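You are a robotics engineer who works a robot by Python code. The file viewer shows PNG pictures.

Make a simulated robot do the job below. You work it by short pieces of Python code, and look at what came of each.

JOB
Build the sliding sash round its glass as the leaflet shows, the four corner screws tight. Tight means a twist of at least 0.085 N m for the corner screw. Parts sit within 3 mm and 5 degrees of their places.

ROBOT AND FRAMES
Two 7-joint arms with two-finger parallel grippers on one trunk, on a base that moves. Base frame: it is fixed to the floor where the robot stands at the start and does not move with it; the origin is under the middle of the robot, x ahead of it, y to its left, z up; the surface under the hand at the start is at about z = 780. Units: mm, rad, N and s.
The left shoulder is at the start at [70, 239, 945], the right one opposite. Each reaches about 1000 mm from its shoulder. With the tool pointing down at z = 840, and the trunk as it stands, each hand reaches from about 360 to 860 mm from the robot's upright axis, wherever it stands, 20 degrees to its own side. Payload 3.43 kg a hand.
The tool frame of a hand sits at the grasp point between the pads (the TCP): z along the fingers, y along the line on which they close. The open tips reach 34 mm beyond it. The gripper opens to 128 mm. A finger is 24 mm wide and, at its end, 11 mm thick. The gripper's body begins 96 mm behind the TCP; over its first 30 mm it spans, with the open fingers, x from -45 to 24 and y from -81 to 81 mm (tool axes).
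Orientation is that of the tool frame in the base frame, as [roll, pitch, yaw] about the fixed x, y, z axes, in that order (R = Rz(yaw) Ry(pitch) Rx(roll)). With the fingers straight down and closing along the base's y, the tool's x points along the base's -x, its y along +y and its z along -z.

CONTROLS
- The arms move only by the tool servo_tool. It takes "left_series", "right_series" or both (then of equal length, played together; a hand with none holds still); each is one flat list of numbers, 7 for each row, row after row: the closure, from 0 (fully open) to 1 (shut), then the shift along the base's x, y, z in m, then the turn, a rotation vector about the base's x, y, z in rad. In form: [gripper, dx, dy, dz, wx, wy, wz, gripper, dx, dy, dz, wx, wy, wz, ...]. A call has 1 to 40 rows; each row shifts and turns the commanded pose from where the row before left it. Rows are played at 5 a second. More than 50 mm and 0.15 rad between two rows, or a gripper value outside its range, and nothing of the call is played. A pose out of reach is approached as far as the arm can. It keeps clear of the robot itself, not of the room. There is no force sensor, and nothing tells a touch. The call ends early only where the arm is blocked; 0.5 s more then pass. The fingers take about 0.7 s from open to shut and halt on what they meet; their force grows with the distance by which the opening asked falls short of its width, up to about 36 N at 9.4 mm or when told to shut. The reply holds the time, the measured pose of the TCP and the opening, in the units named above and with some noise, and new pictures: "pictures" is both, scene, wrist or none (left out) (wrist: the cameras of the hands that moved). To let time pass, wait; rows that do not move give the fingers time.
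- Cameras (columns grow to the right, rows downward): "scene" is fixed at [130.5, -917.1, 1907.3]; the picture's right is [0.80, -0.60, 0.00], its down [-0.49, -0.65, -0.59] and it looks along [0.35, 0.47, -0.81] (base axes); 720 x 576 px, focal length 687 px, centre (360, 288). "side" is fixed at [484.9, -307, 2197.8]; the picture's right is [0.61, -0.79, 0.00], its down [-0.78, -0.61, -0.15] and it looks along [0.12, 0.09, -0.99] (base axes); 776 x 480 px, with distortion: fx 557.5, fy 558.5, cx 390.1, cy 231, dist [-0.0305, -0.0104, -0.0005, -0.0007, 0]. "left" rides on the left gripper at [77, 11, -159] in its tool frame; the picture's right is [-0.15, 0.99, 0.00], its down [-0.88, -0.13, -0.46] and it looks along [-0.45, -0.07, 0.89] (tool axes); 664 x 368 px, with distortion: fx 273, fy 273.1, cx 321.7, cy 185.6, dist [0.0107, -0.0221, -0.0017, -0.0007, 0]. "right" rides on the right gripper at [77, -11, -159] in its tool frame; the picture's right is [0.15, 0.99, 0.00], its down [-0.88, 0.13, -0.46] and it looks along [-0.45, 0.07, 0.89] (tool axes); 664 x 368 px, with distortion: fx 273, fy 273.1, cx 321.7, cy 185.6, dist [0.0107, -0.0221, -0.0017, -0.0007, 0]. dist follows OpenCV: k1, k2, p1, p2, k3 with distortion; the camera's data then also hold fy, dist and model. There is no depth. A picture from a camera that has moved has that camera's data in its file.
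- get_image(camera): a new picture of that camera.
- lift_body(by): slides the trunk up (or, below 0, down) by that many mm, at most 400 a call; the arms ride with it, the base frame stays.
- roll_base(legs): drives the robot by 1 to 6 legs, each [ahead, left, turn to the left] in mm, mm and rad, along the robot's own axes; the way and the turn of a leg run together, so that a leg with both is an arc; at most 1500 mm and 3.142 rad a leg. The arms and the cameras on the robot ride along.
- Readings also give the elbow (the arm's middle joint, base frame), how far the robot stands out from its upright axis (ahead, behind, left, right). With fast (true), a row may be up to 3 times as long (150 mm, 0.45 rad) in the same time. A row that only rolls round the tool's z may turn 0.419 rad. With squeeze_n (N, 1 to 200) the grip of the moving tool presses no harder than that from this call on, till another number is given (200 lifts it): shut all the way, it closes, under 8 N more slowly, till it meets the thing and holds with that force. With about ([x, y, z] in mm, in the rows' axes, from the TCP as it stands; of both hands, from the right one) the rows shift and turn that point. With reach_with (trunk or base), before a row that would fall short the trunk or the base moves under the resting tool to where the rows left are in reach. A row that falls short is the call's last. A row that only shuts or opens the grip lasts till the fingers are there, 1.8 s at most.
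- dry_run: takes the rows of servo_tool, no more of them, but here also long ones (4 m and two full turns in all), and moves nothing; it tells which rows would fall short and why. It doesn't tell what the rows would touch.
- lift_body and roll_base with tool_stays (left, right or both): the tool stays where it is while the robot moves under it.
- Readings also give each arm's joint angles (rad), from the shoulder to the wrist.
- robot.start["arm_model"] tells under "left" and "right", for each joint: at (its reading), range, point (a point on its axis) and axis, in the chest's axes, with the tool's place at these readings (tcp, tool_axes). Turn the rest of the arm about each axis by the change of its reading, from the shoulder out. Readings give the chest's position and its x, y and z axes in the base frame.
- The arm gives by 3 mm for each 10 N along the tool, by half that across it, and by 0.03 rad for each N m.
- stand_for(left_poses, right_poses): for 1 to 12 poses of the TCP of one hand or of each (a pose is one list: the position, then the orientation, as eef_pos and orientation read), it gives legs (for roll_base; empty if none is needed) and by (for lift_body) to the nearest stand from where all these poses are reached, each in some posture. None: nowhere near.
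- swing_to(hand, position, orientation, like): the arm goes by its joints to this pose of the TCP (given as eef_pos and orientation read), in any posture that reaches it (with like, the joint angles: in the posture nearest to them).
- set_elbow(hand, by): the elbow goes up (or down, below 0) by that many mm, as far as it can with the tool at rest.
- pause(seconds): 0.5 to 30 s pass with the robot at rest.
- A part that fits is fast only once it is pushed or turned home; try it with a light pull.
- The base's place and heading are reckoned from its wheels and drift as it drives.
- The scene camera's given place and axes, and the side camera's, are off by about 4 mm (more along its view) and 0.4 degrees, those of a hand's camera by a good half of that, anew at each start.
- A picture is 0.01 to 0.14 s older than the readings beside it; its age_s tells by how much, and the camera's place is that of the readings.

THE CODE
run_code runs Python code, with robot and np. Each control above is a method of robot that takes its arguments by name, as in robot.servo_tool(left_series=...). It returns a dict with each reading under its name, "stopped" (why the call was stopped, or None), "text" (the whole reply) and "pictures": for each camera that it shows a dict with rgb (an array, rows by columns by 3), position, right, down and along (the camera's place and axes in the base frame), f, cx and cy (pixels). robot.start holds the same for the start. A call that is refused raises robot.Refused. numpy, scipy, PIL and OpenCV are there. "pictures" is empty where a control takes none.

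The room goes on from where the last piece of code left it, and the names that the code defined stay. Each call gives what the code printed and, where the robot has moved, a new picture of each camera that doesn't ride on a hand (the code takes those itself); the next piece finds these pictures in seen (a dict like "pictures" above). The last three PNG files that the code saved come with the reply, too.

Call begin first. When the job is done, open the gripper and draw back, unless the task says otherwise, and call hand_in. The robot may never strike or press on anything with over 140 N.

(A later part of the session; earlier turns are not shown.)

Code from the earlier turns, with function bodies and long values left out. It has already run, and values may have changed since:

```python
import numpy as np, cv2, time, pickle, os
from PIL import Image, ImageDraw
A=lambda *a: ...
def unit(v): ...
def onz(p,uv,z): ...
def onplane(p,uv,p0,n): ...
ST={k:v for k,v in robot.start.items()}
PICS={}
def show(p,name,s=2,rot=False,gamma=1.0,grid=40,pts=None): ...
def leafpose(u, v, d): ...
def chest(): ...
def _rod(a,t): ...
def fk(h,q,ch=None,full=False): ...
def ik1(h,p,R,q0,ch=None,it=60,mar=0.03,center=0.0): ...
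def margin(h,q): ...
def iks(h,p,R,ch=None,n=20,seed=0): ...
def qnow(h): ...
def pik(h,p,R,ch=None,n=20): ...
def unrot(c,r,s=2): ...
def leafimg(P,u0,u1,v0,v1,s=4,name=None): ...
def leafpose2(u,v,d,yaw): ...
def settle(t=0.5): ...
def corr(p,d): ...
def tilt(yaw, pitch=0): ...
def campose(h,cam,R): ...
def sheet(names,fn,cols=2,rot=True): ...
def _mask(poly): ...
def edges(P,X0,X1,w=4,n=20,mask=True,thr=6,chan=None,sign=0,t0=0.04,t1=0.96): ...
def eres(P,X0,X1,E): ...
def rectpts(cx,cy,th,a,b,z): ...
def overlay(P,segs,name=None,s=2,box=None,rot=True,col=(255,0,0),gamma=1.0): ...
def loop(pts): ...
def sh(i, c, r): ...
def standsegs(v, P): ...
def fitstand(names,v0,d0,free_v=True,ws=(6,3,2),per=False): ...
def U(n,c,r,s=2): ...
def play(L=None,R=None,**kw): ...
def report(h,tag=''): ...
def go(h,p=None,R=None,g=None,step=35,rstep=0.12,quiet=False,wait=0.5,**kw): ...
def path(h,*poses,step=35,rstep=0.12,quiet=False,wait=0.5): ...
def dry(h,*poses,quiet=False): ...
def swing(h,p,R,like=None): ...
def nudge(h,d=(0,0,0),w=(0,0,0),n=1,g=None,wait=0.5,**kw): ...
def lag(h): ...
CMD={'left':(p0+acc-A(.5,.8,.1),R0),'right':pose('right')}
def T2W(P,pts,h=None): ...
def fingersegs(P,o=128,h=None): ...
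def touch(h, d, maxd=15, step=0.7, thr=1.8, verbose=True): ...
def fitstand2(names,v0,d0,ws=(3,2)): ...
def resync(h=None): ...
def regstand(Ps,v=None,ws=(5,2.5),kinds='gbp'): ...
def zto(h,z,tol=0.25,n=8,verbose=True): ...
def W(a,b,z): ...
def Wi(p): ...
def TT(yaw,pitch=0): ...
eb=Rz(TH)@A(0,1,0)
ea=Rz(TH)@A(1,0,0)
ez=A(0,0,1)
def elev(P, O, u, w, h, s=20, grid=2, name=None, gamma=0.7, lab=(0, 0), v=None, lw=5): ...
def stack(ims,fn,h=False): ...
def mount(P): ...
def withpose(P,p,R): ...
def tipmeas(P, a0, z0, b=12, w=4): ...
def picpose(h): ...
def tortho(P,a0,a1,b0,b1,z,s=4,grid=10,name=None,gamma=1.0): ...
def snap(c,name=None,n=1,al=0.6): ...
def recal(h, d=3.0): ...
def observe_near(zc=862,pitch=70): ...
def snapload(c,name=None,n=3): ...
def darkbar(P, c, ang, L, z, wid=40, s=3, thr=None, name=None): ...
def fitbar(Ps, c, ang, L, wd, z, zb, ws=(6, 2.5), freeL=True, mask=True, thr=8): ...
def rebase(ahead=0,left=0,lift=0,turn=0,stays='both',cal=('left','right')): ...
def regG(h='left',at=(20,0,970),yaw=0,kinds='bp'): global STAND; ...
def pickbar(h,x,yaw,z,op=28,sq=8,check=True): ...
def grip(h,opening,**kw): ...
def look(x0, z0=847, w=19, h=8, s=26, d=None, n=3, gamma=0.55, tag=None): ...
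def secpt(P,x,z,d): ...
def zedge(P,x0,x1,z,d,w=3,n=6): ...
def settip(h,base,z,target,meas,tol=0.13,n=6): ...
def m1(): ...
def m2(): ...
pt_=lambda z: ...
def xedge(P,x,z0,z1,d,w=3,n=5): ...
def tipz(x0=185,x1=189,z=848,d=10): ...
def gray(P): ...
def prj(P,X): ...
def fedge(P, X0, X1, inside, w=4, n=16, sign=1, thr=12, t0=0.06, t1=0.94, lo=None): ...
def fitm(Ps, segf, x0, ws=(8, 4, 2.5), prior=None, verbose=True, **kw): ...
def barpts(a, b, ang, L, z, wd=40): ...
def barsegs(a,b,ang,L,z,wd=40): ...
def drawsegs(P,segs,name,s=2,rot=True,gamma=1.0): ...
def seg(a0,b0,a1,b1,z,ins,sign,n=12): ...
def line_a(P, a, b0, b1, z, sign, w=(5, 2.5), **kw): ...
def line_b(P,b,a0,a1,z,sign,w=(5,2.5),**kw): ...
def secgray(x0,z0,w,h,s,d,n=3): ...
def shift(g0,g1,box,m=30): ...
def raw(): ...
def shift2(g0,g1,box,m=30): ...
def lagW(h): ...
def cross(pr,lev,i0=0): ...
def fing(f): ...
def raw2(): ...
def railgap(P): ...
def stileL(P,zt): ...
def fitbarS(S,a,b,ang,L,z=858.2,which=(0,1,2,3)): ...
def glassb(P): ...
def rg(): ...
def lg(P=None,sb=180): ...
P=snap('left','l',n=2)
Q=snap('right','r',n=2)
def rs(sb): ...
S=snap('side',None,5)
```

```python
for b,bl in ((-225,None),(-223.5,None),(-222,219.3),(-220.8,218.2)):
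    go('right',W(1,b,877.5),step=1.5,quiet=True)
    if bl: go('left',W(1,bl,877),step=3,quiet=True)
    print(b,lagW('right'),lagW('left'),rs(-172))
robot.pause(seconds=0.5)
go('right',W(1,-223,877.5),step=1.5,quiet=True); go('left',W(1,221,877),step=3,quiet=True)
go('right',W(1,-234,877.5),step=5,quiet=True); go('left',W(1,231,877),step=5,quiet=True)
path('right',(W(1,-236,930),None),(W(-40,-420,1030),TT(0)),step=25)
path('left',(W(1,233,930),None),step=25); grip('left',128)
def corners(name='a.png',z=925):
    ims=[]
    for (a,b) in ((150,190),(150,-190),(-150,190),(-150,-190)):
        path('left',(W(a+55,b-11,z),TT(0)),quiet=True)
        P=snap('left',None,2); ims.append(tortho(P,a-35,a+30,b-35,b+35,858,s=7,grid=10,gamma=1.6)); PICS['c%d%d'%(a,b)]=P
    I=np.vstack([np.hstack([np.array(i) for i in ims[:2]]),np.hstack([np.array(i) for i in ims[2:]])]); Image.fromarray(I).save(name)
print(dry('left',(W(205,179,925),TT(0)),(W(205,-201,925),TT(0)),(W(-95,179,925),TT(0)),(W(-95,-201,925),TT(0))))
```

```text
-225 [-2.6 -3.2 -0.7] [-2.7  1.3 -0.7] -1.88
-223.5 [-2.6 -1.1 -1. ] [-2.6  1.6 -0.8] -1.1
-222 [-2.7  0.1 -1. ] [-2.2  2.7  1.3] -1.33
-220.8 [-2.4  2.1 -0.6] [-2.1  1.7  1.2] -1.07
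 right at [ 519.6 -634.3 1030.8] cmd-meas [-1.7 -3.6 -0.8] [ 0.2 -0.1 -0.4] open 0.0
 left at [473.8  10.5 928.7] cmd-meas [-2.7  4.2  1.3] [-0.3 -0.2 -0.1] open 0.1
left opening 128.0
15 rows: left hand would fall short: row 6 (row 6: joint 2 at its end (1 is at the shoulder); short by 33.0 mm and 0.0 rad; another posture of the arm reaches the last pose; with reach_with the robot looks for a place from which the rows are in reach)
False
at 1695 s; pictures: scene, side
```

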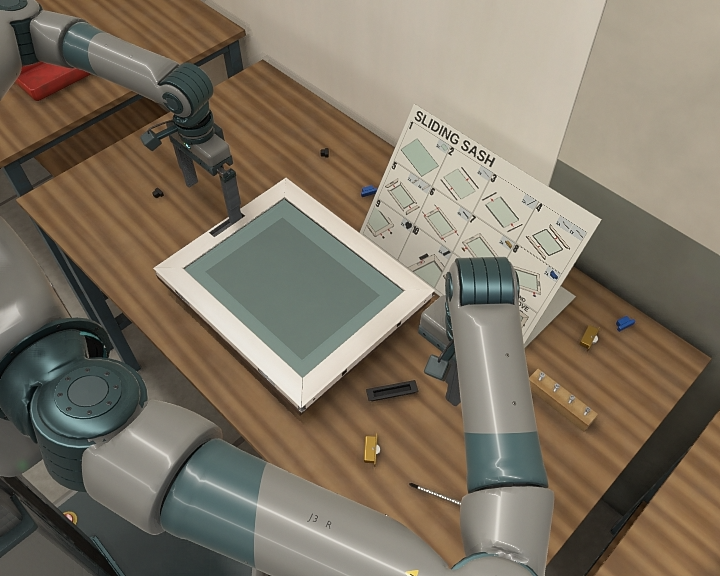

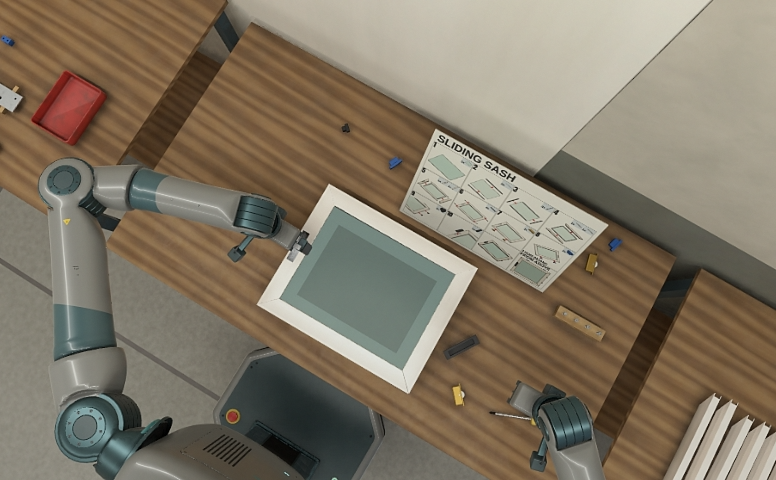

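```python
def corners(name='a.png',z=915):
    ims={}
    for (a,b) in ((150,190),(150,-190),(-150,-190),(-150,190)):
        path('left',(W(a+(15 if a>0 else 45),b*0.93-5,z),TT(0)),quiet=True)
        P=snap('left',None,2); ims[a,b]=np.array(tortho(P,a-33,a+32,b-35,b+35,858,s=7,grid=10,gamma=2.0)); PICS['c%d%d'%(a,b)]=P
    I=np.vstack([np.hstack([ims[150,190],ims[150,-190]]),np.hstack([ims[-150,190],ims[-150,-190]])]); Image.fromarray(I).save(name)
if dry('left',(W(165,172,915),TT(0)),(W(165,-182,915),TT(0)),(W(-105,-182,915),TT(0)),(W(-105,172,915),TT(0))): corners()
```

```text
11 rows: every row is in reach
at 1707 s; pictures: scene, side, a.png
```

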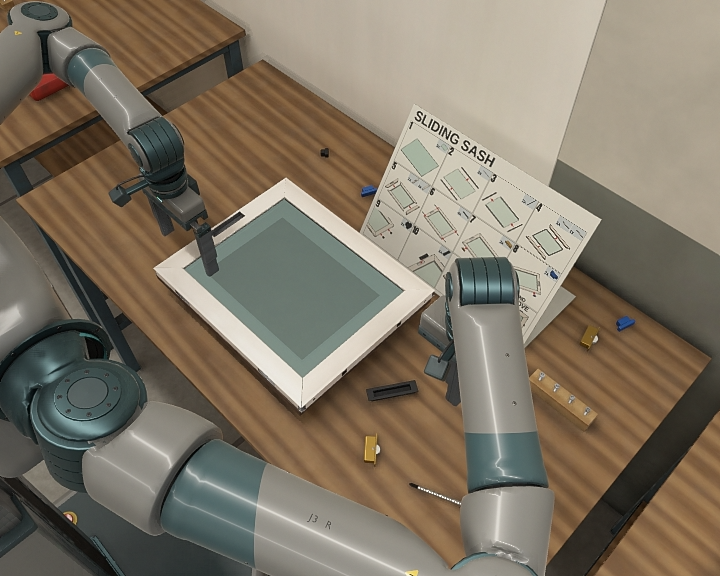

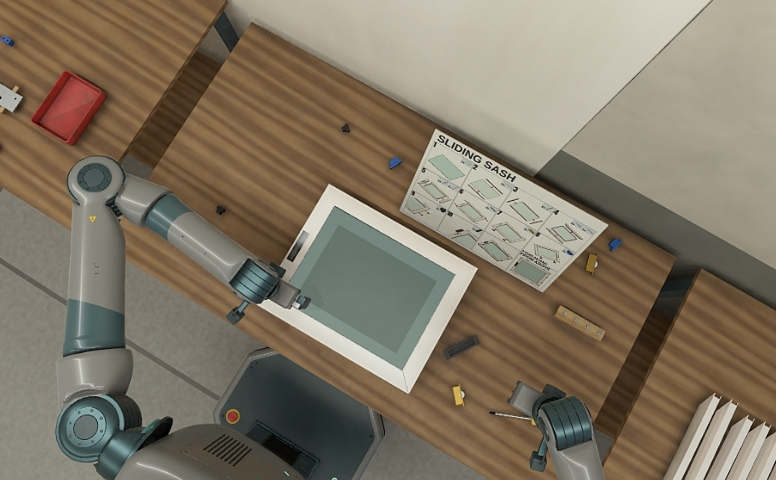

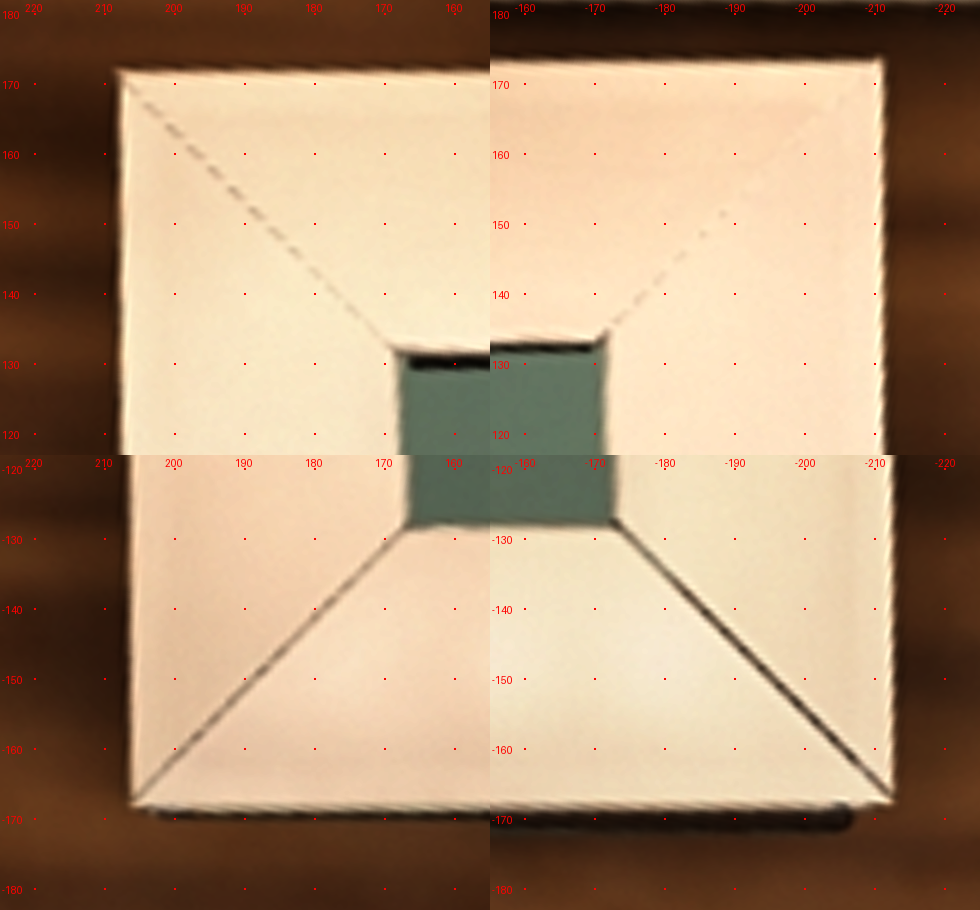

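```python
grip('left',0)
path('left',(W(60,60,940),None),(W(193,-1.0,925),TT(0)),step=30); go('left',W(193,-1.0,885),step=15,quiet=True); go('left',W(193,-1.0,876.5),step=4)
path('right',(W(-20,-330,980),TT(0)),(W(1,-236,930),TT(0)),(W(1,-236,885),TT(0)),step=25); go('right',W(1,-236,877.5),step=4,quiet=True)
go('right',W(1,-227,877.5),step=3,quiet=True); go('right',W(1,-223.8,877.5),step=1.5); 
for a in (186,184,182.5,181,179.8):
    go('left',W(a,-1.0,876.5),step=1.5,quiet=True); print(a,lagW('left'),lagW('right'))
P=snap('left','l',n=2,al=0); I1=tortho(P,100,190,-225,225,858,s=2.6,grid=10,gamma=2); I1.save('b.png')
go('left',W(191,-1.0,876.5),step=4,quiet=True)
path('left',(W(191,0,930),None),(W(60,200,940),None),(W(1,231,925),None),step=30); go('left',W(1,231,885),step=15,quiet=True); go('left',W(1,231,877),step=4)
for b in (224,222,220.5,219):
    go('left',W(1,b,877),step=1.5,quiet=True); print(b,lagW('left'),lagW('right'))
go('left',W(1,231,877),step=4,quiet=True); go('right',W(1,-234,877.5),step=5,quiet=True)
path('right',(W(1,-236,930),None),(W(-40,-420,1030),TT(0)),step=25)
path('left',(W(1,233,930),None),step=25); grip('left',128); corners()
```

```text
left opening 0.0
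 left at [ 693.8 -193.4  924.1] cmd-meas [-1.1  2.   0.9] [-0.3 -0.1 -0.2] open 0.0
 left at [ 696.  -193.2  876.6] cmd-meas [-3.3  1.8 -0.1] [-0.3 -0.2 -0.2] open 0.0
 right at [ 537.8 -449.6  886. ] cmd-meas [-3.9 -0.4 -1. ] [ 0.2 -0.1 -0.4] open 0.0
 right at [ 535.2 -436.3  879.7] cmd-meas [-2.9 -1.6 -2.2] [ 0.3 -0.1 -0.4] open 0.0
186 [-2.3  2.4  0.5] [-3.1 -1.2 -2.2]
184 [-1.8  3.3 -0.6] [-3.1 -1.2 -2.2]
182.5 [-2.2  2.6 -0.6] [-3.1 -1.2 -2.2]
181 [-3.8  3.7  0.8] [-3.1 -1.2 -2.2]
179.8 [-3.9  1.9  0. ] [-3.2 -1.2 -2.2]
 left at [474.6  10.7 926.2] cmd-meas [-3.3  2.1 -1.2] [-0.2  0.2 -0.2] open 0.0
 left at [476.   11.8 877.6] cmd-meas [-4.7  1.  -0.6] [-0.2  0.2 -0.2] open 0.0
224 [-2.3  2.   0.3] [-3.4 -1.5 -2. ]
222 [-2.6  2.5  0.4] [-3.4 -1.5 -2. ]
220.5 [-2.9  2.3  0.9] [-3.4 -1.5 -2. ]
219 [-2.   0.9  0.7] [-3.4 -1.5 -2. ]
 right at [ 521.  -635.7 1032.5] cmd-meas [-3.1 -2.2 -2.5] [ 0.3 -0.1 -0.4] open 0.0
 left at [472.8  13.6 930.4] cmd-meas [-1.7  1.1 -0.4] [-0.2  0.1 -0.2] open 0.0
left opening 128.1
at 1768 s; pictures: scene, side, b.png, a.png
```

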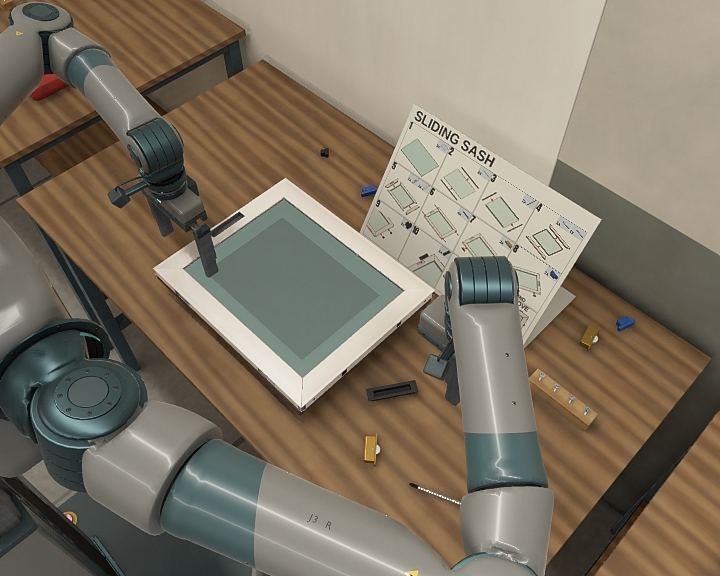

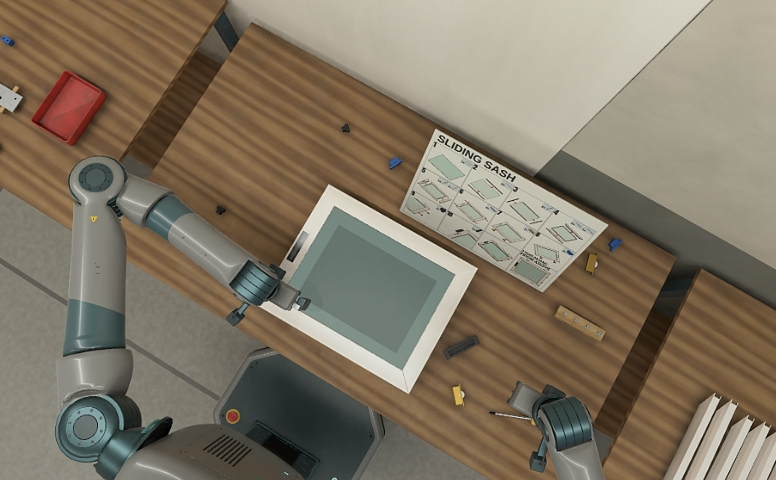

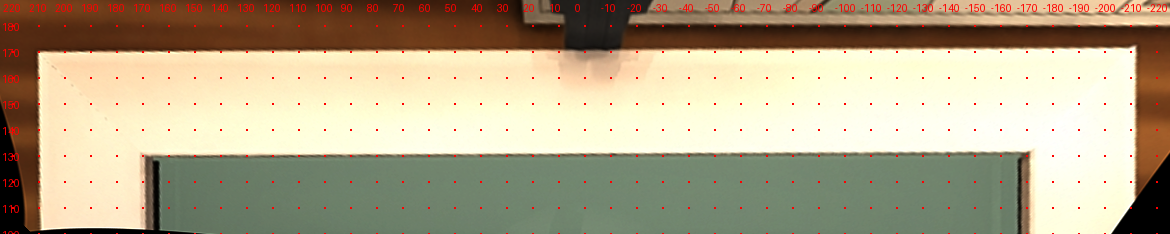

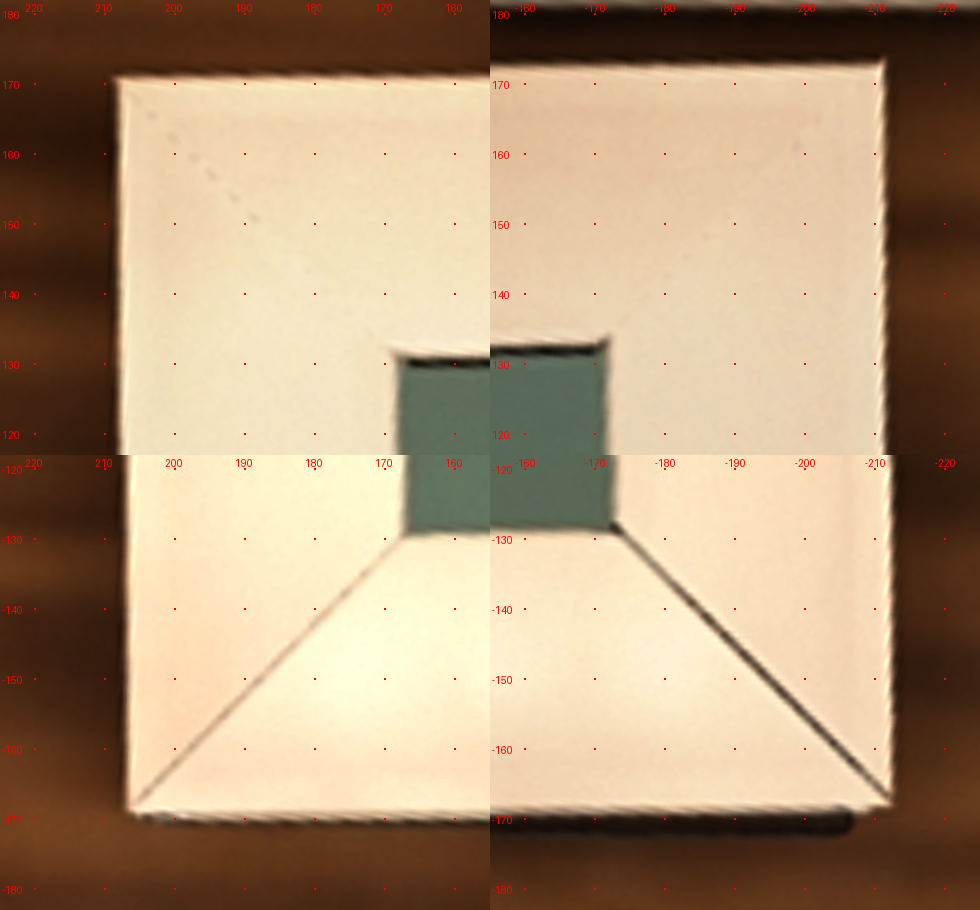

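```python
path('left',(W(-40,100,1060),TT(0)),step=30)
path('right',(W(-80,-400,1060),TT(0)))
rebase(ahead=-10,left=-440,stays=None)
print(Wi(A(*ST['robot x, y, heading'][:2],0)),Wi(CMD['left'][0]),Wi(CMD['right'][0]))
P=snap('left','l',n=2); show(P,'l.png',rot=True)
am=robot.start['arm_model']
for h in am: print(h,[ (j['range']) for j in am[h]['joints']] if isinstance(am[h],dict) and 'joints' in am[h] else am[h])
print(ST['left_joint angles'],ST['right_joint angles'])
```

```text
 left at [ 448.2 -125.1 1060.3] cmd-meas [ 0.1  2.5 -0.3] [-0.3 -0.  -0. ] open 128.1
 right at [ 478.4 -621.6 1061.5] cmd-meas [-2.8 -1.8 -1.5] [ 0.1 -0.1 -0.4] open 0.0
base [41.8, -721.1, 0.123] chest [43.4, -721.8, 1242.2] [ 492.8 -565.5 1059.9] [  521.9 -1061.5  1062.5]
left cmd offset [ 0.01 -0.33  0.57] [-0.04  0.04  0.03] sd [0.48 0.57 0.23] [0.01 0.04 0.03]
right cmd offset [-1.26  1.3   0.51] [ 0.01  0.   -0.04] sd [0.43 0.59 0.69] [0.01 0.03 0.02]
[-522.993 -438.682    0.   ] [ -55.174 -344.588 1059.327] [ -91.755 -841.8   1061.991]
left {'at': [2.35759, 0.0651, -1.52891, 1.03568, -0.89221, 2.00852, -1.99648], 'range': [[-1.15192, 2.96706], [-0.40143, 2.56563], [-2.56563, 2.56563], [0.03491, 2.51327], [-2.86234, 2.86234], [-2.00713, 2.00713], [-3.00197, 3.00197]], 'point': [[67.0, 164.9, 0.3], [67.0, 241.0, 0.2], [157.3, 249.6, 91.2], [368.5, 236.9, 306.3], [428.0, 166.6, 371.0], [513.1, -22.0, 468.9], [513.4, -22.1, 413.9]], 'axis': [[0.0, -1.0, 0.0017], [-0.7103, 0.0012, 0.7039], [-0.7024, -0.0662, -0.7087], [0.7116, -0.043, -0.7013], [-0.3719, 0.8238, -0.4279], [0.9107, 0.4131, 0.0037], [-0.0052, 0.0024, 1.0]], 'slides': [False, False, False, False, False, False, False], 'tcp': [514.3, -22.5, 232.9], 'tool_axes': [[-1.0, -0.0001, -0.0052], [-0.0001, 1.0, -0.0025], [0.0052, -0.0024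, -1.0]]}
right {'at': [2.91941, 0.89605, -2.26125, 1.60186, 2.32897, -2.01149, 0.59289], 'range': [[-1.15192, 2.96706], [-0.40143, 2.56563], [-2.56563, 2.56563], [0.03491, 2.51327], [-2.86234, 2.86234], [-2.00713, 2.00713], [-3.00197, 3.00197]], 'point': [[67.0, -161.7, 0.8], [67.0, -237.8, 1.0], [84.5, -338.1, 79.5], [149.7, -556.2, 277.4], [235.5, -526.6, 344.0], [406.7, -410.7, 442.3], [407.0, -410.9, 387.3]], 'axis': [[0.0, -1.0, 0.0017], [0.9761, -0.0004, -0.2172], [0.1357, -0.7799, 0.611], [-0.6445, 0.3989, 0.6523], [0.7479, 0.5062, 0.4294], [0.5585, -0.8295, 0.0051], [0.0053, -0.0025, -1.0]], 'slides': [False, False, False, False, False, False, False], 'tcp': [407.9, -411.3, 206.3], 'tool_axes': [[-1.0, 0.0003, -0.0053], [0.0003, 1.0, -0.0025], [0.0053, -0.0025, -1.0]]}
[1.651, 0.55, -1.499, 2.171, 1.688, -1.63, 1.644] [1.388, 1.3, -1.169, 2.241, 1.669, -1.778, 0.92]
at 1789 s; pictures: scene, side, l.png
```

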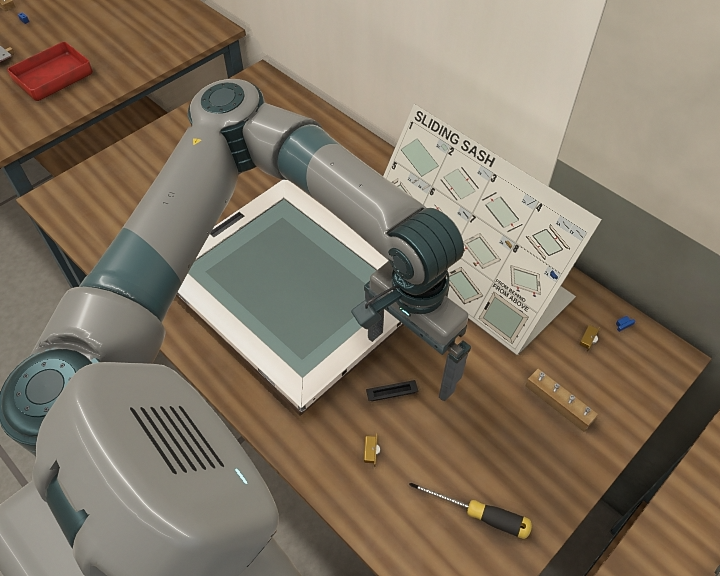

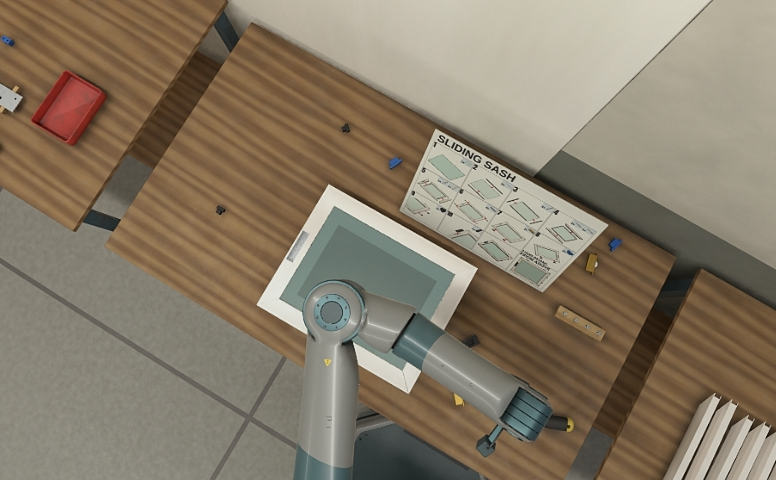

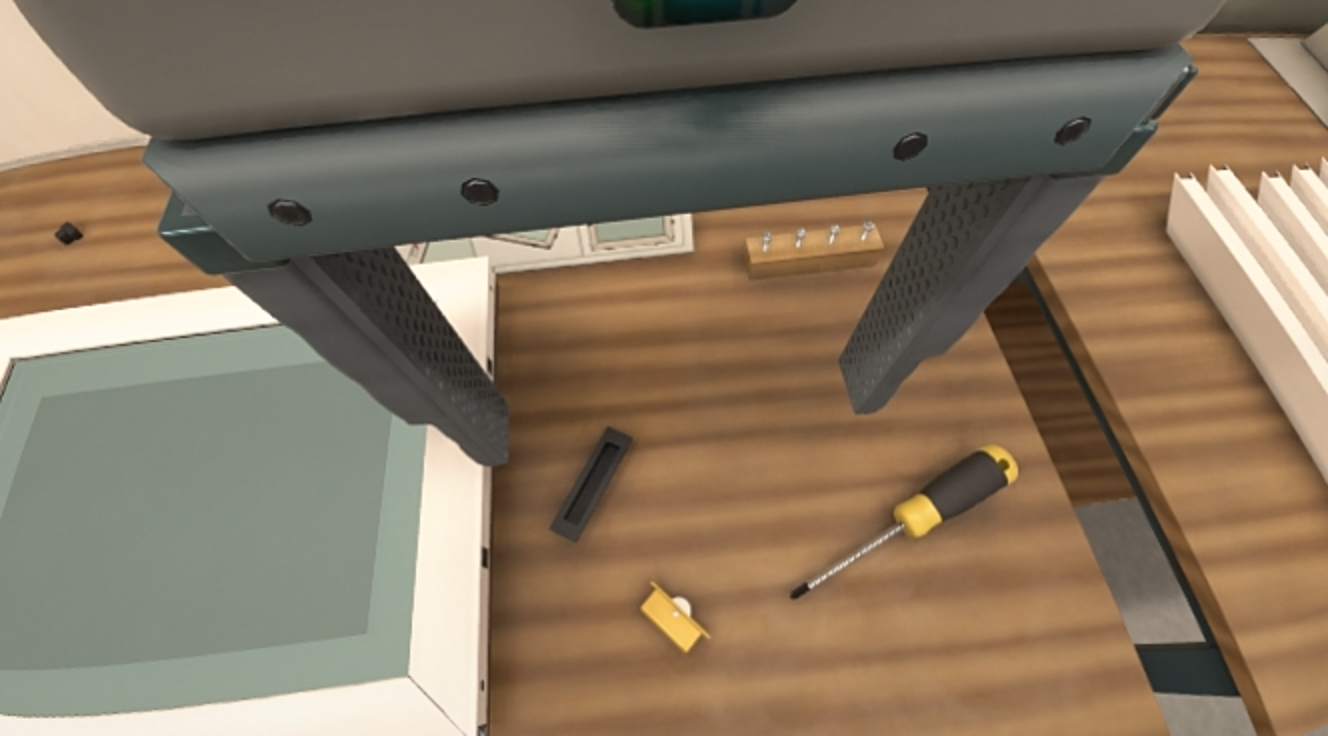

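```python
R=TT(0,60); p,_=campose('left',W(105,-510,862),R); print(Wi(p))
ps=[(W(100,-520,1000),TT(0,20)),(p+ez*60-ea*20,R),(p,R)]
if dry('left',*ps):
    path('left',*ps,step=25)
    PS1=snap('left','PS1',n=3); show(PS1,'l.png',rot=True)
    path('left',(p+ez*50-ea*20,R),(W(215,-520,900),TT(0,0)),step=25)
    PS2=snap('left','PS2',n=3); show(PS2,'r.png',rot=True)
```

```text
[ 281.198 -521.     849.184]
6 rows: every row is in reach
 left at [ 847.4 -694.9  849.2] cmd-meas [ 2.4 -0.  -0. ] [-0.  -0.1 -0.1] open 128.1
 left at [ 783.1 -702.8  899.3] cmd-meas [ 0.9 -0.   0.7] [-0.1  0.1  0.2] open 128.1
at 1798 s; pictures: scene, side, l.png, r.png
```

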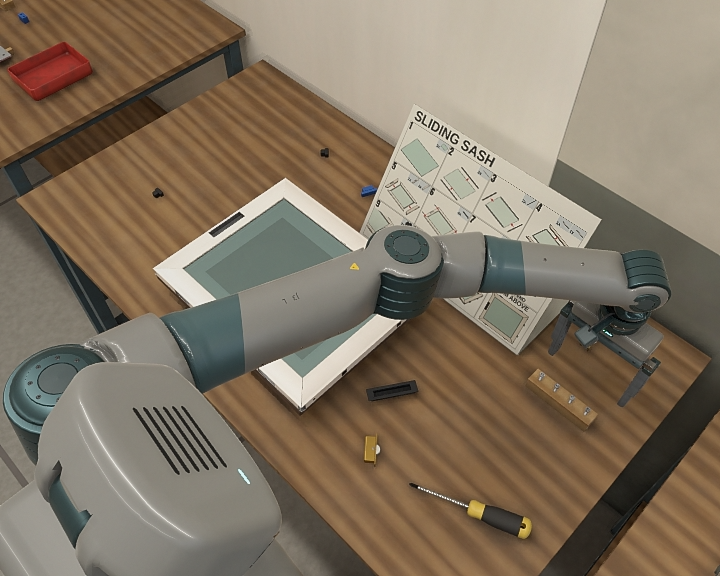

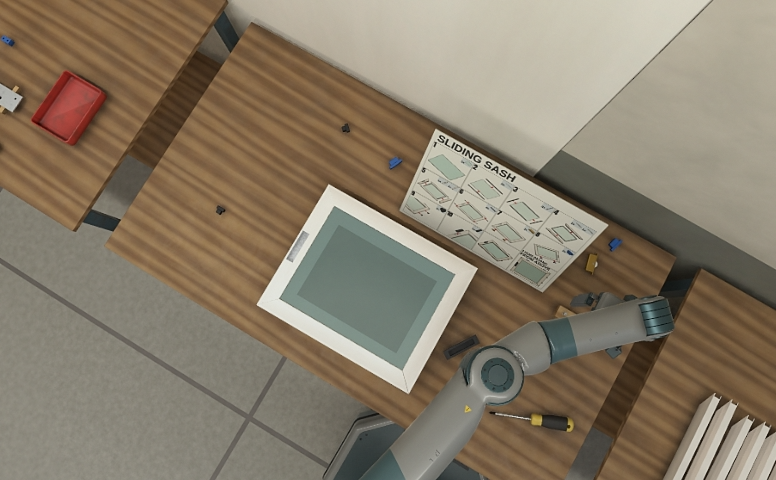

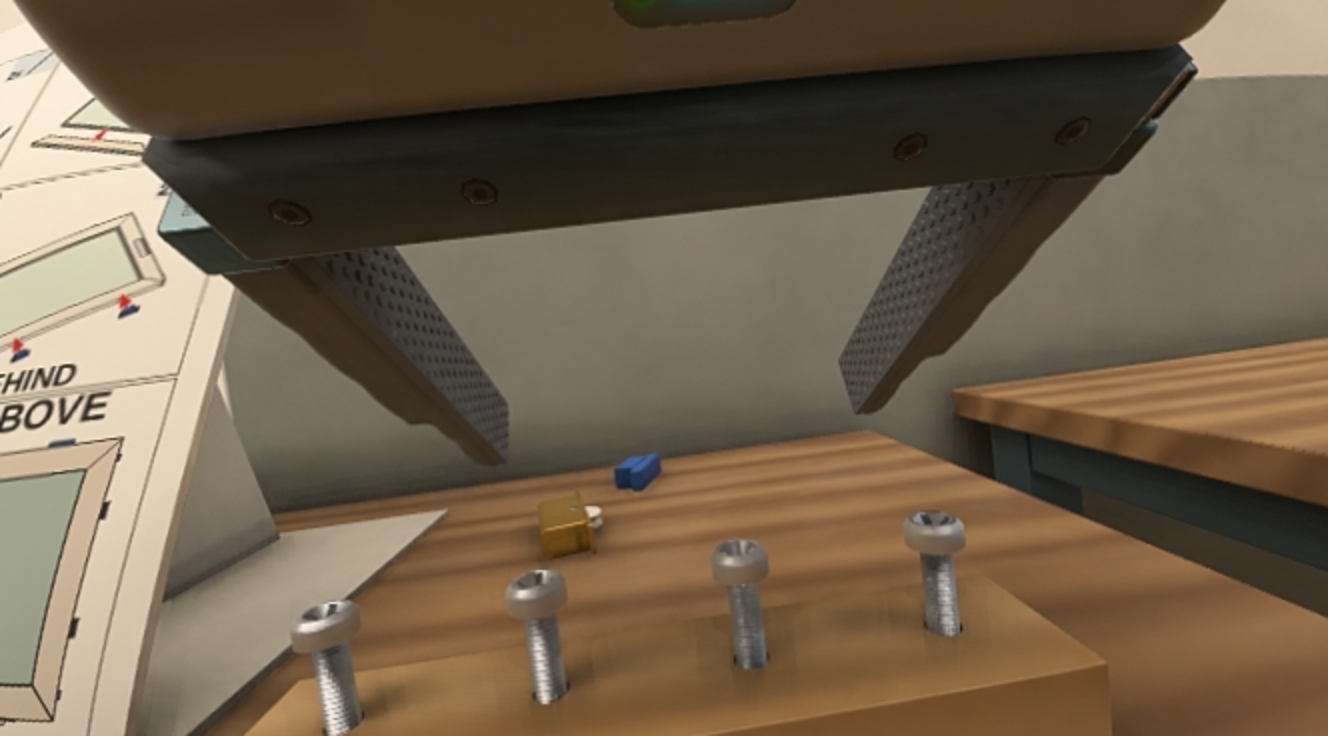

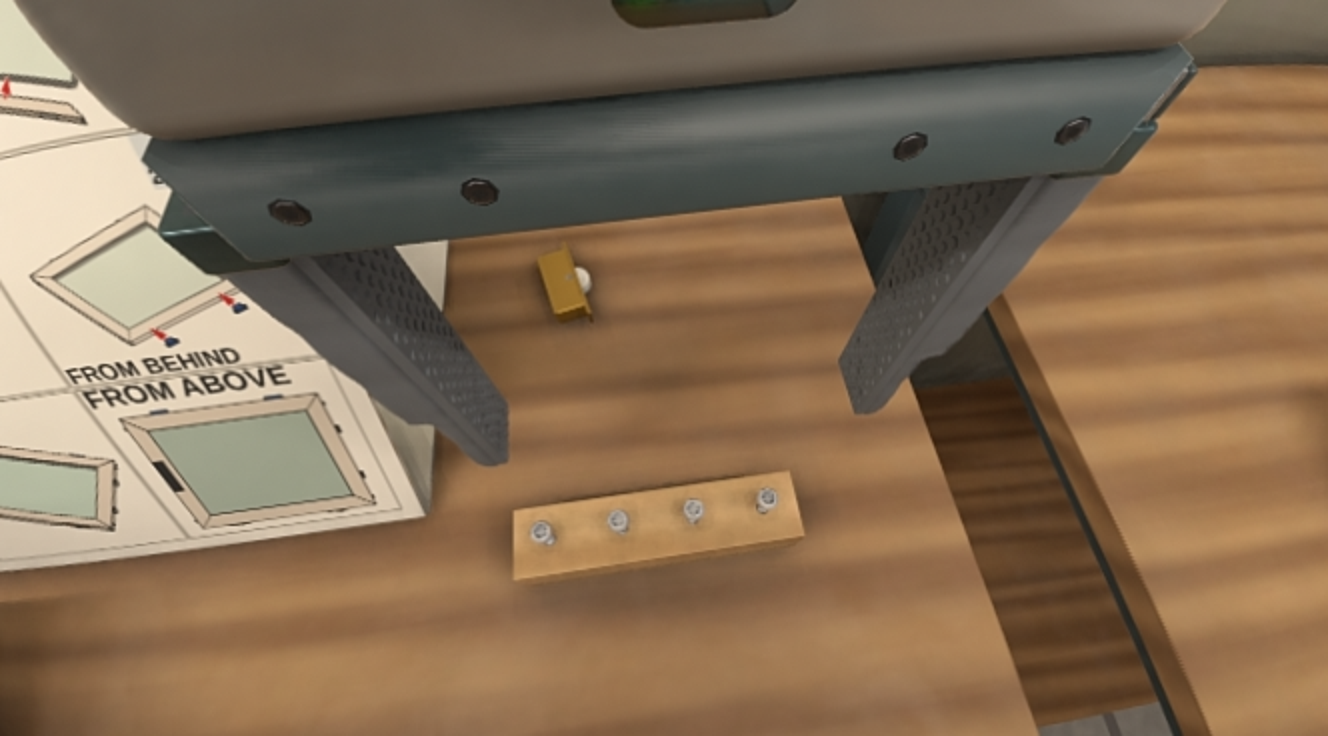

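```python
def rp(c,r,s=2): return np.array([663.5-(c+.5)/s+.0,367.5-(r+.5)/s])   # pixel in the turned 2x picture -> raw pixel
def ray(P,uv):
    X=np.array(onplane(P,uv,P['position']+100*np.array(P['along']),np.array(P['along']))); return unit(X-P['position'])
def tri2(*obs):
    M=np.zeros((3,3)); v=np.zeros(3)
    for P,uv in obs:
        d=ray(P,uv); Pm=np.eye(3)-np.outer(d,d); M+=Pm; v+=Pm@P['position']
    X=np.linalg.solve(M,v); return X,[round(float(np.linalg.norm(np.cross(X-P['position'],ray(P,uv)))),2) for P,uv in obs]
heads=[]
for (u1,u2) in (((324,611),(541,531)),((536,580),(618,520)),((739,548),(693,509)),((934,519),(767,497))):
    X,e=tri2((PS1,rp(*u1)),(PS2,rp(*u2))); heads.append(X); print(Wi(X).round(1),e)
hw=Wi(heads[1])
I=elev(PS1,W(hw[0],-515,810),-eb,60,18,9,grid=2,lab=(515,810),gamma=0.9); Image.fromarray(np.array(I)).save('a.png')
ims=[]
for X in heads:
    w=Wi(X); ims.append(np.vstack([np.array(tortho(P,w[0]-7,w[0]+7,w[1]-7,w[1]+7,w[2],s=20,grid=0)) for P in (PS1,PS2)]))
Image.fromarray(np.hstack(ims)).save('b.png')
```

```text
Traceback (most recent call last):
  File "code194", line 3, in ray
    X=np.array(onplane(P,uv,P['position']+100*np.array(P['along']),np.array(P['along']))); return unit(X-P['position'])
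               ~~~~~~~^^^^^^^^^^^^^^^^^^^^^^^^^^^^^^^^^^^^^^^^^^^^^^^^^^^^^^^^^^^^^^^^^^
  File "code194", line 3, in ray
    X=np.array(onplane(P,uv,P['position']+100*np.array(P['along']),np.array(P['along']))); return unit(X-P['position'])
               ~~~~~~~^^^^^^^^^^^^^^^^^^^^^^^^^^^^^^^^^^^^^^^^^^^^^^^^^^^^^^^^^^^^^^^^^^
  File "code194", line 3, in ray
    X=np.array(onplane(P,uv,P['position']+100*np.array(P['along']),np.array(P['along']))); return unit(X-P['position'])
               ~~~~~~~^^^^^^^^^^^^^^^^^^^^^^^^^^^^^^^^^^^^^^^^^^^^^^^^^^^^^^^^^^^^^^^^^^
RecursionError: maximum recursion depth exceeded
at 1798 s; pictures: none, as the robot has not moved
```

```python
print([k for k in PS1 if k!='rgb'])
def ray(P,uv):
    uv=np.array(uv,float)
    if uv.ndim>1: return np.array([ray(P,u) for u in uv])
    r,d,a=[np.array(P[k],float) for k in ('right','down','along')]; o=np.array(P['position'],float)
    x=np.array([(uv[0]-P['cx'])/P['f'],(uv[1]-P['cy'])/P['f']])
    for i in range(12):
        e=uv-prj(P,o+100*(a+x[0]*r+x[1]*d))[0]; x+=e/P['f']
    return unit(a+x[0]*r+x[1]*d)
print(Wi(onz(PS2,prj(PS2,W(200,-500,800))[0],800)))
heads=[]
for (u1,u2) in (((324,611),(541,531)),((536,580),(618,520)),((739,548),(693,509)),((934,519),(767,497))):
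    X,e=tri2((PS1,rp(*u1)),(PS2,rp(*u2))); heads.append(X); print(Wi(X).round(1),e)
hw=Wi(heads[1])
I=elev(PS1,W(hw[0],-515,810),-eb,60,18,9,grid=2,lab=(515,810),gamma=0.9); Image.fromarray(np.array(I)).save('a.png')
ims=[]
for X in heads:
    w=Wi(X); ims.append(np.vstack([np.array(tortho(P,w[0]-7,w[0]+7,w[1]-7,w[1]+7,w[2],s=20,grid=0))[:279,:279] for P in (PS1,PS2)]))
Image.fromarray(np.hstack(ims)).save('b.png')
```

```text
['position', 'right', 'down', 'along', 'f', 'cx', 'cy', 'fy', 'dist', 'model', 'age_s', 'cam', 'tcps', 'cmds', 'meas', 'raw', 'tcp']
[ 200. -500.  800.]
[ 186.4 -457.   825.7] [0.27, 0.27]
[ 186.  -488.9  825.7] [0.19, 0.19]
[ 185.7 -520.5  825.9] [0.1, 0.1]
[ 186.1 -552.5  825.6] [0.04, 0.04]
at 1798 s; pictures: a.png, b.png
```

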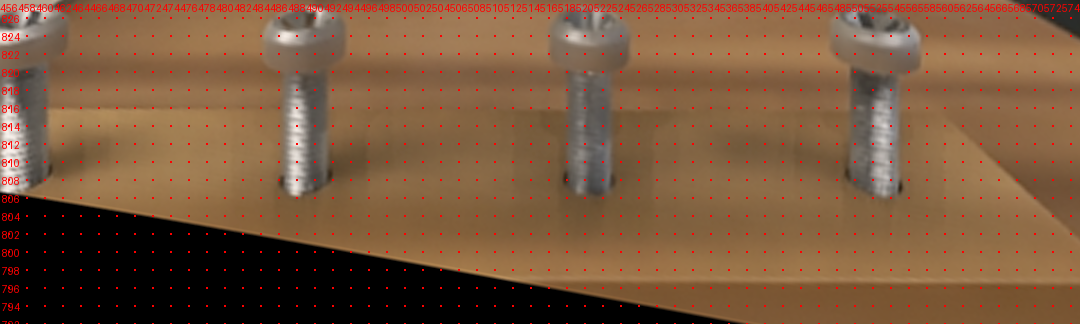

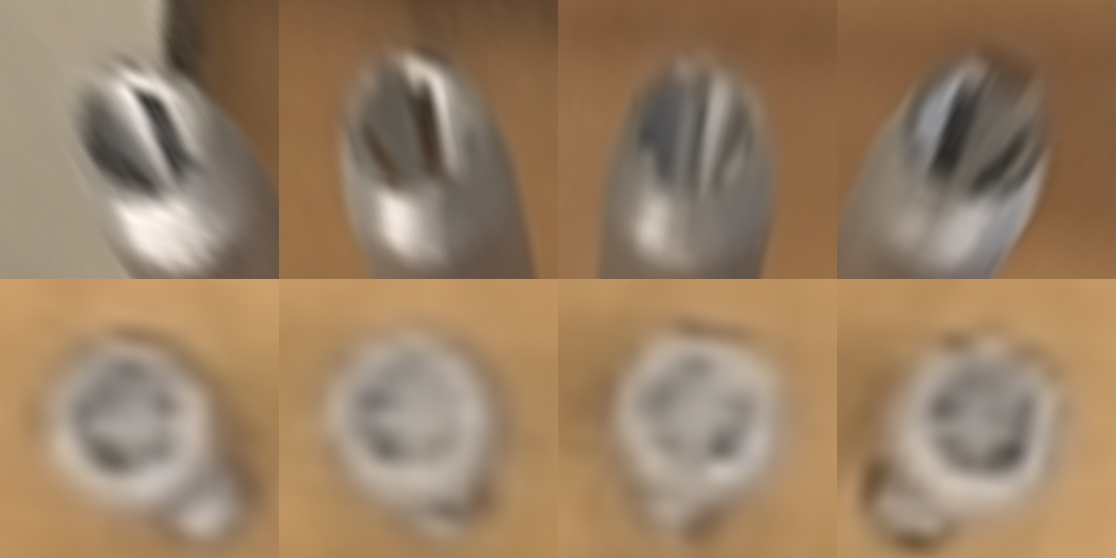

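```python
path('left',(W(100,-520,950),TT(0)),(W(-35,-505,900),TT(21)),step=30)
PD1=snap('left','PD1',n=3); show(PD1,'l.png',rot=True)
R=TT(21,62); p,_=campose('left',W(-190,-470,850),R); print(Wi(p))
ps=[(p+ez*70,R),(p,R)]
if dry('left',*ps):
    path('left',*ps,step=25)
    PD2=snap('left','PD2',n=3); show(PD2,'r.png',rot=True)
```

```text
left at [ 532.9 -720.5  898.8] cmd-meas [ 1.4 -0.9  1.2] [-0.2  0.1  0.2] open 128.1
[ -21.246 -417.004  843.341]
4 rows: every row is in reach
 left at [ 535.5 -631.4  845.1] cmd-meas [ 0.6 -1.  -1.8] [-0.1  0.  -0.1] open 128.1
at 1804 s; pictures: scene, side, l.png, r.png
```

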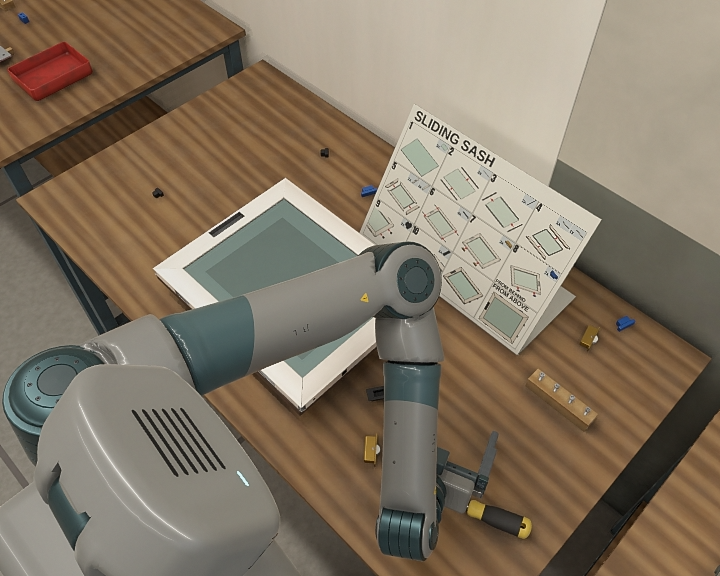

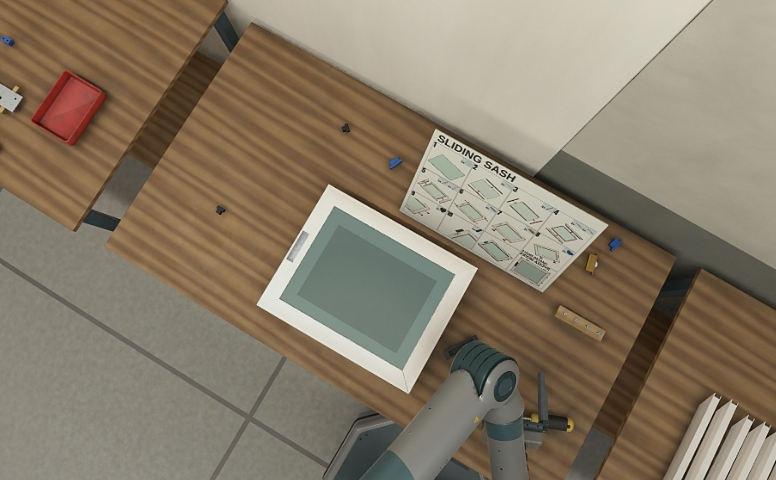

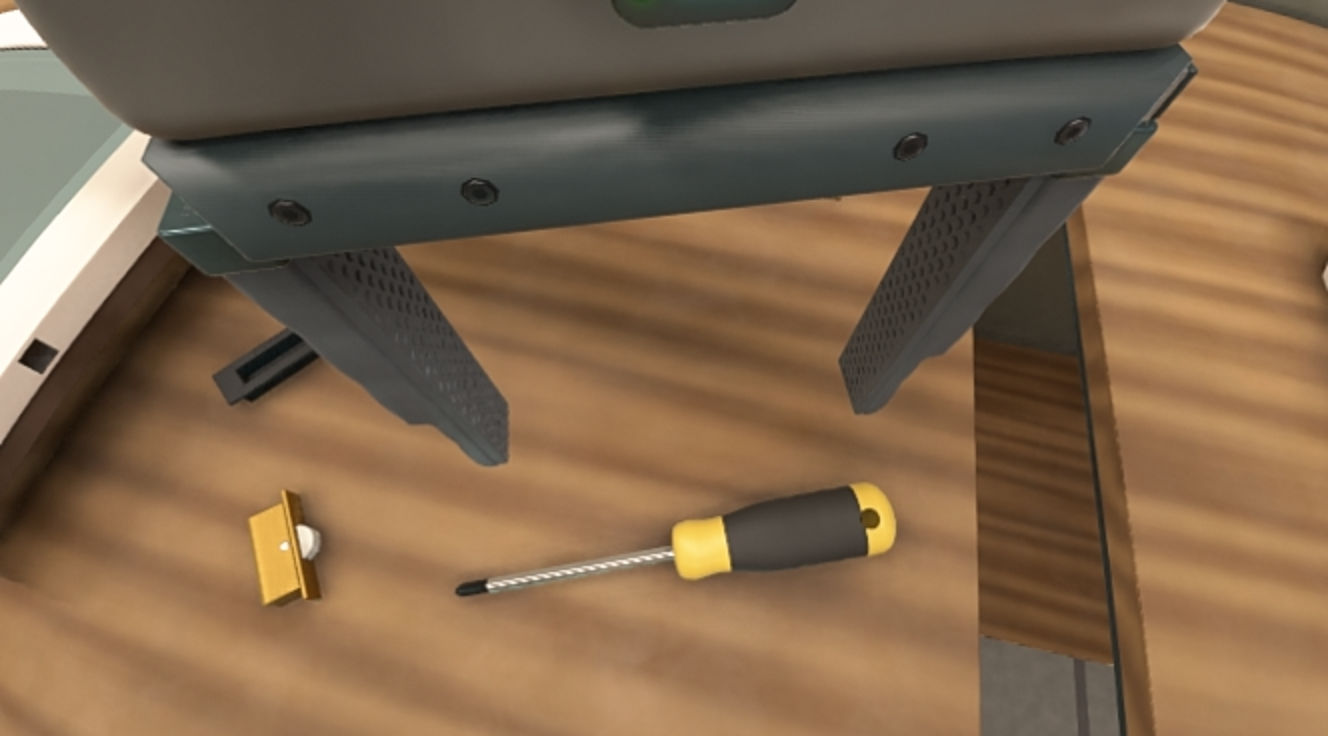

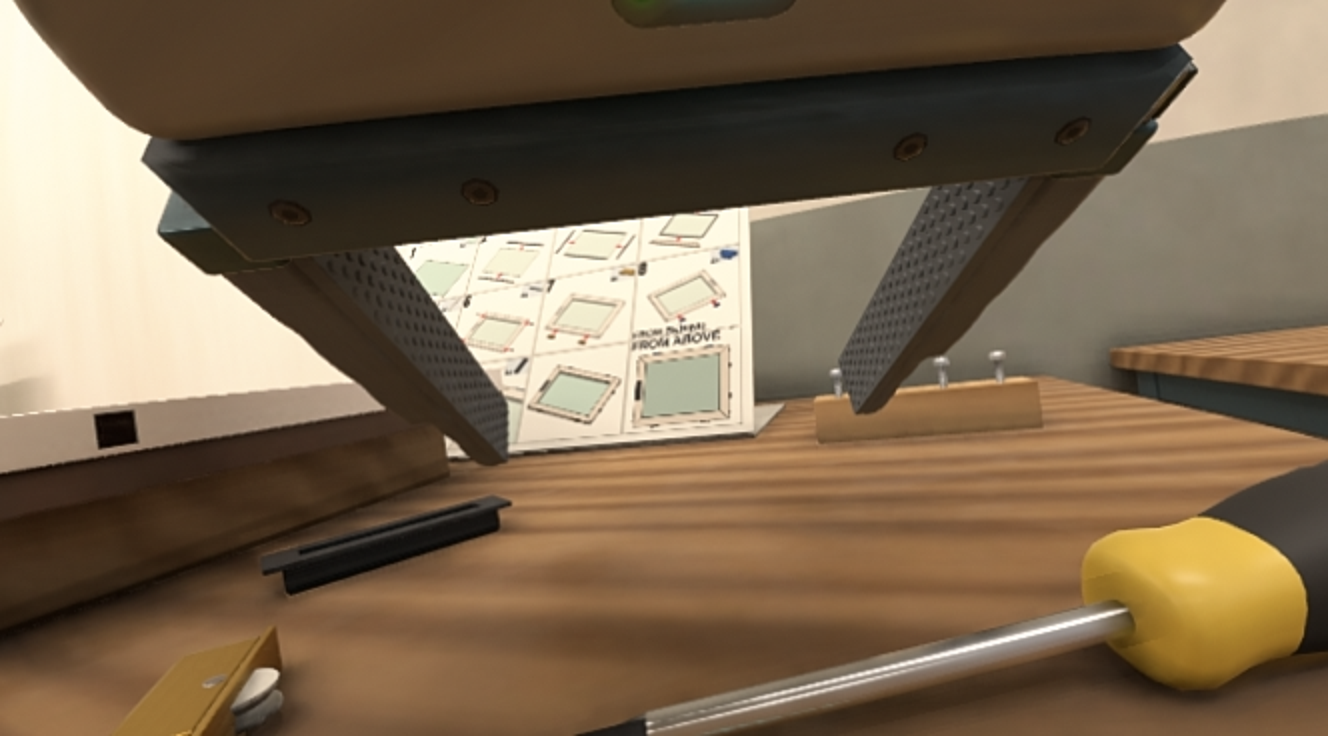

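```python
X1,e1=tri2((PD1,rp(487,586)),(PD2,rp(645,730))); X2,e2=tri2((PD1,rp(674,554)),(PD2,rp(1125,619)))
print(Wi(X1),e1,Wi(X2),e2,np.linalg.norm(X1-X2))
tortho(PD1,-135,-15,-625,-405,796,s=5,grid=10,name='a.png')
path('left',(CMD['left'][0]+ez*90,None),(W(-60,-330,960),TT(50,30)),step=25)
R=TT(75,66); p,_=campose('left',W(-150,-305,866),R); print(Wi(p))
ps=[(p+ez*70,R),(p+ez*10,R)]
print(dry('left',*ps))
```

```text
[-108.486 -429.131  786.741] [0.29, 0.29] [ -76.954 -510.778  791.028] [0.33, 0.33] 87.62943259730052
 left at [ 486.3 -552.1  961.1] cmd-meas [-0.2  0.7 -1.1] [-0.1 -0.  -0.1] open 128.1
[ -93.675 -137.291  871.672]
3 rows: left hand would fall short: row 1, 2, 3 (row 1: joint 6, 7 at its end (1 is at the shoulder); short by 40.0 mm and 0.157 rad; another posture of the arm reaches the last pose; with reach_with the robot looks for a place from which the rows are in reach)
False
at 1807 s; pictures: scene, side, a.png
```

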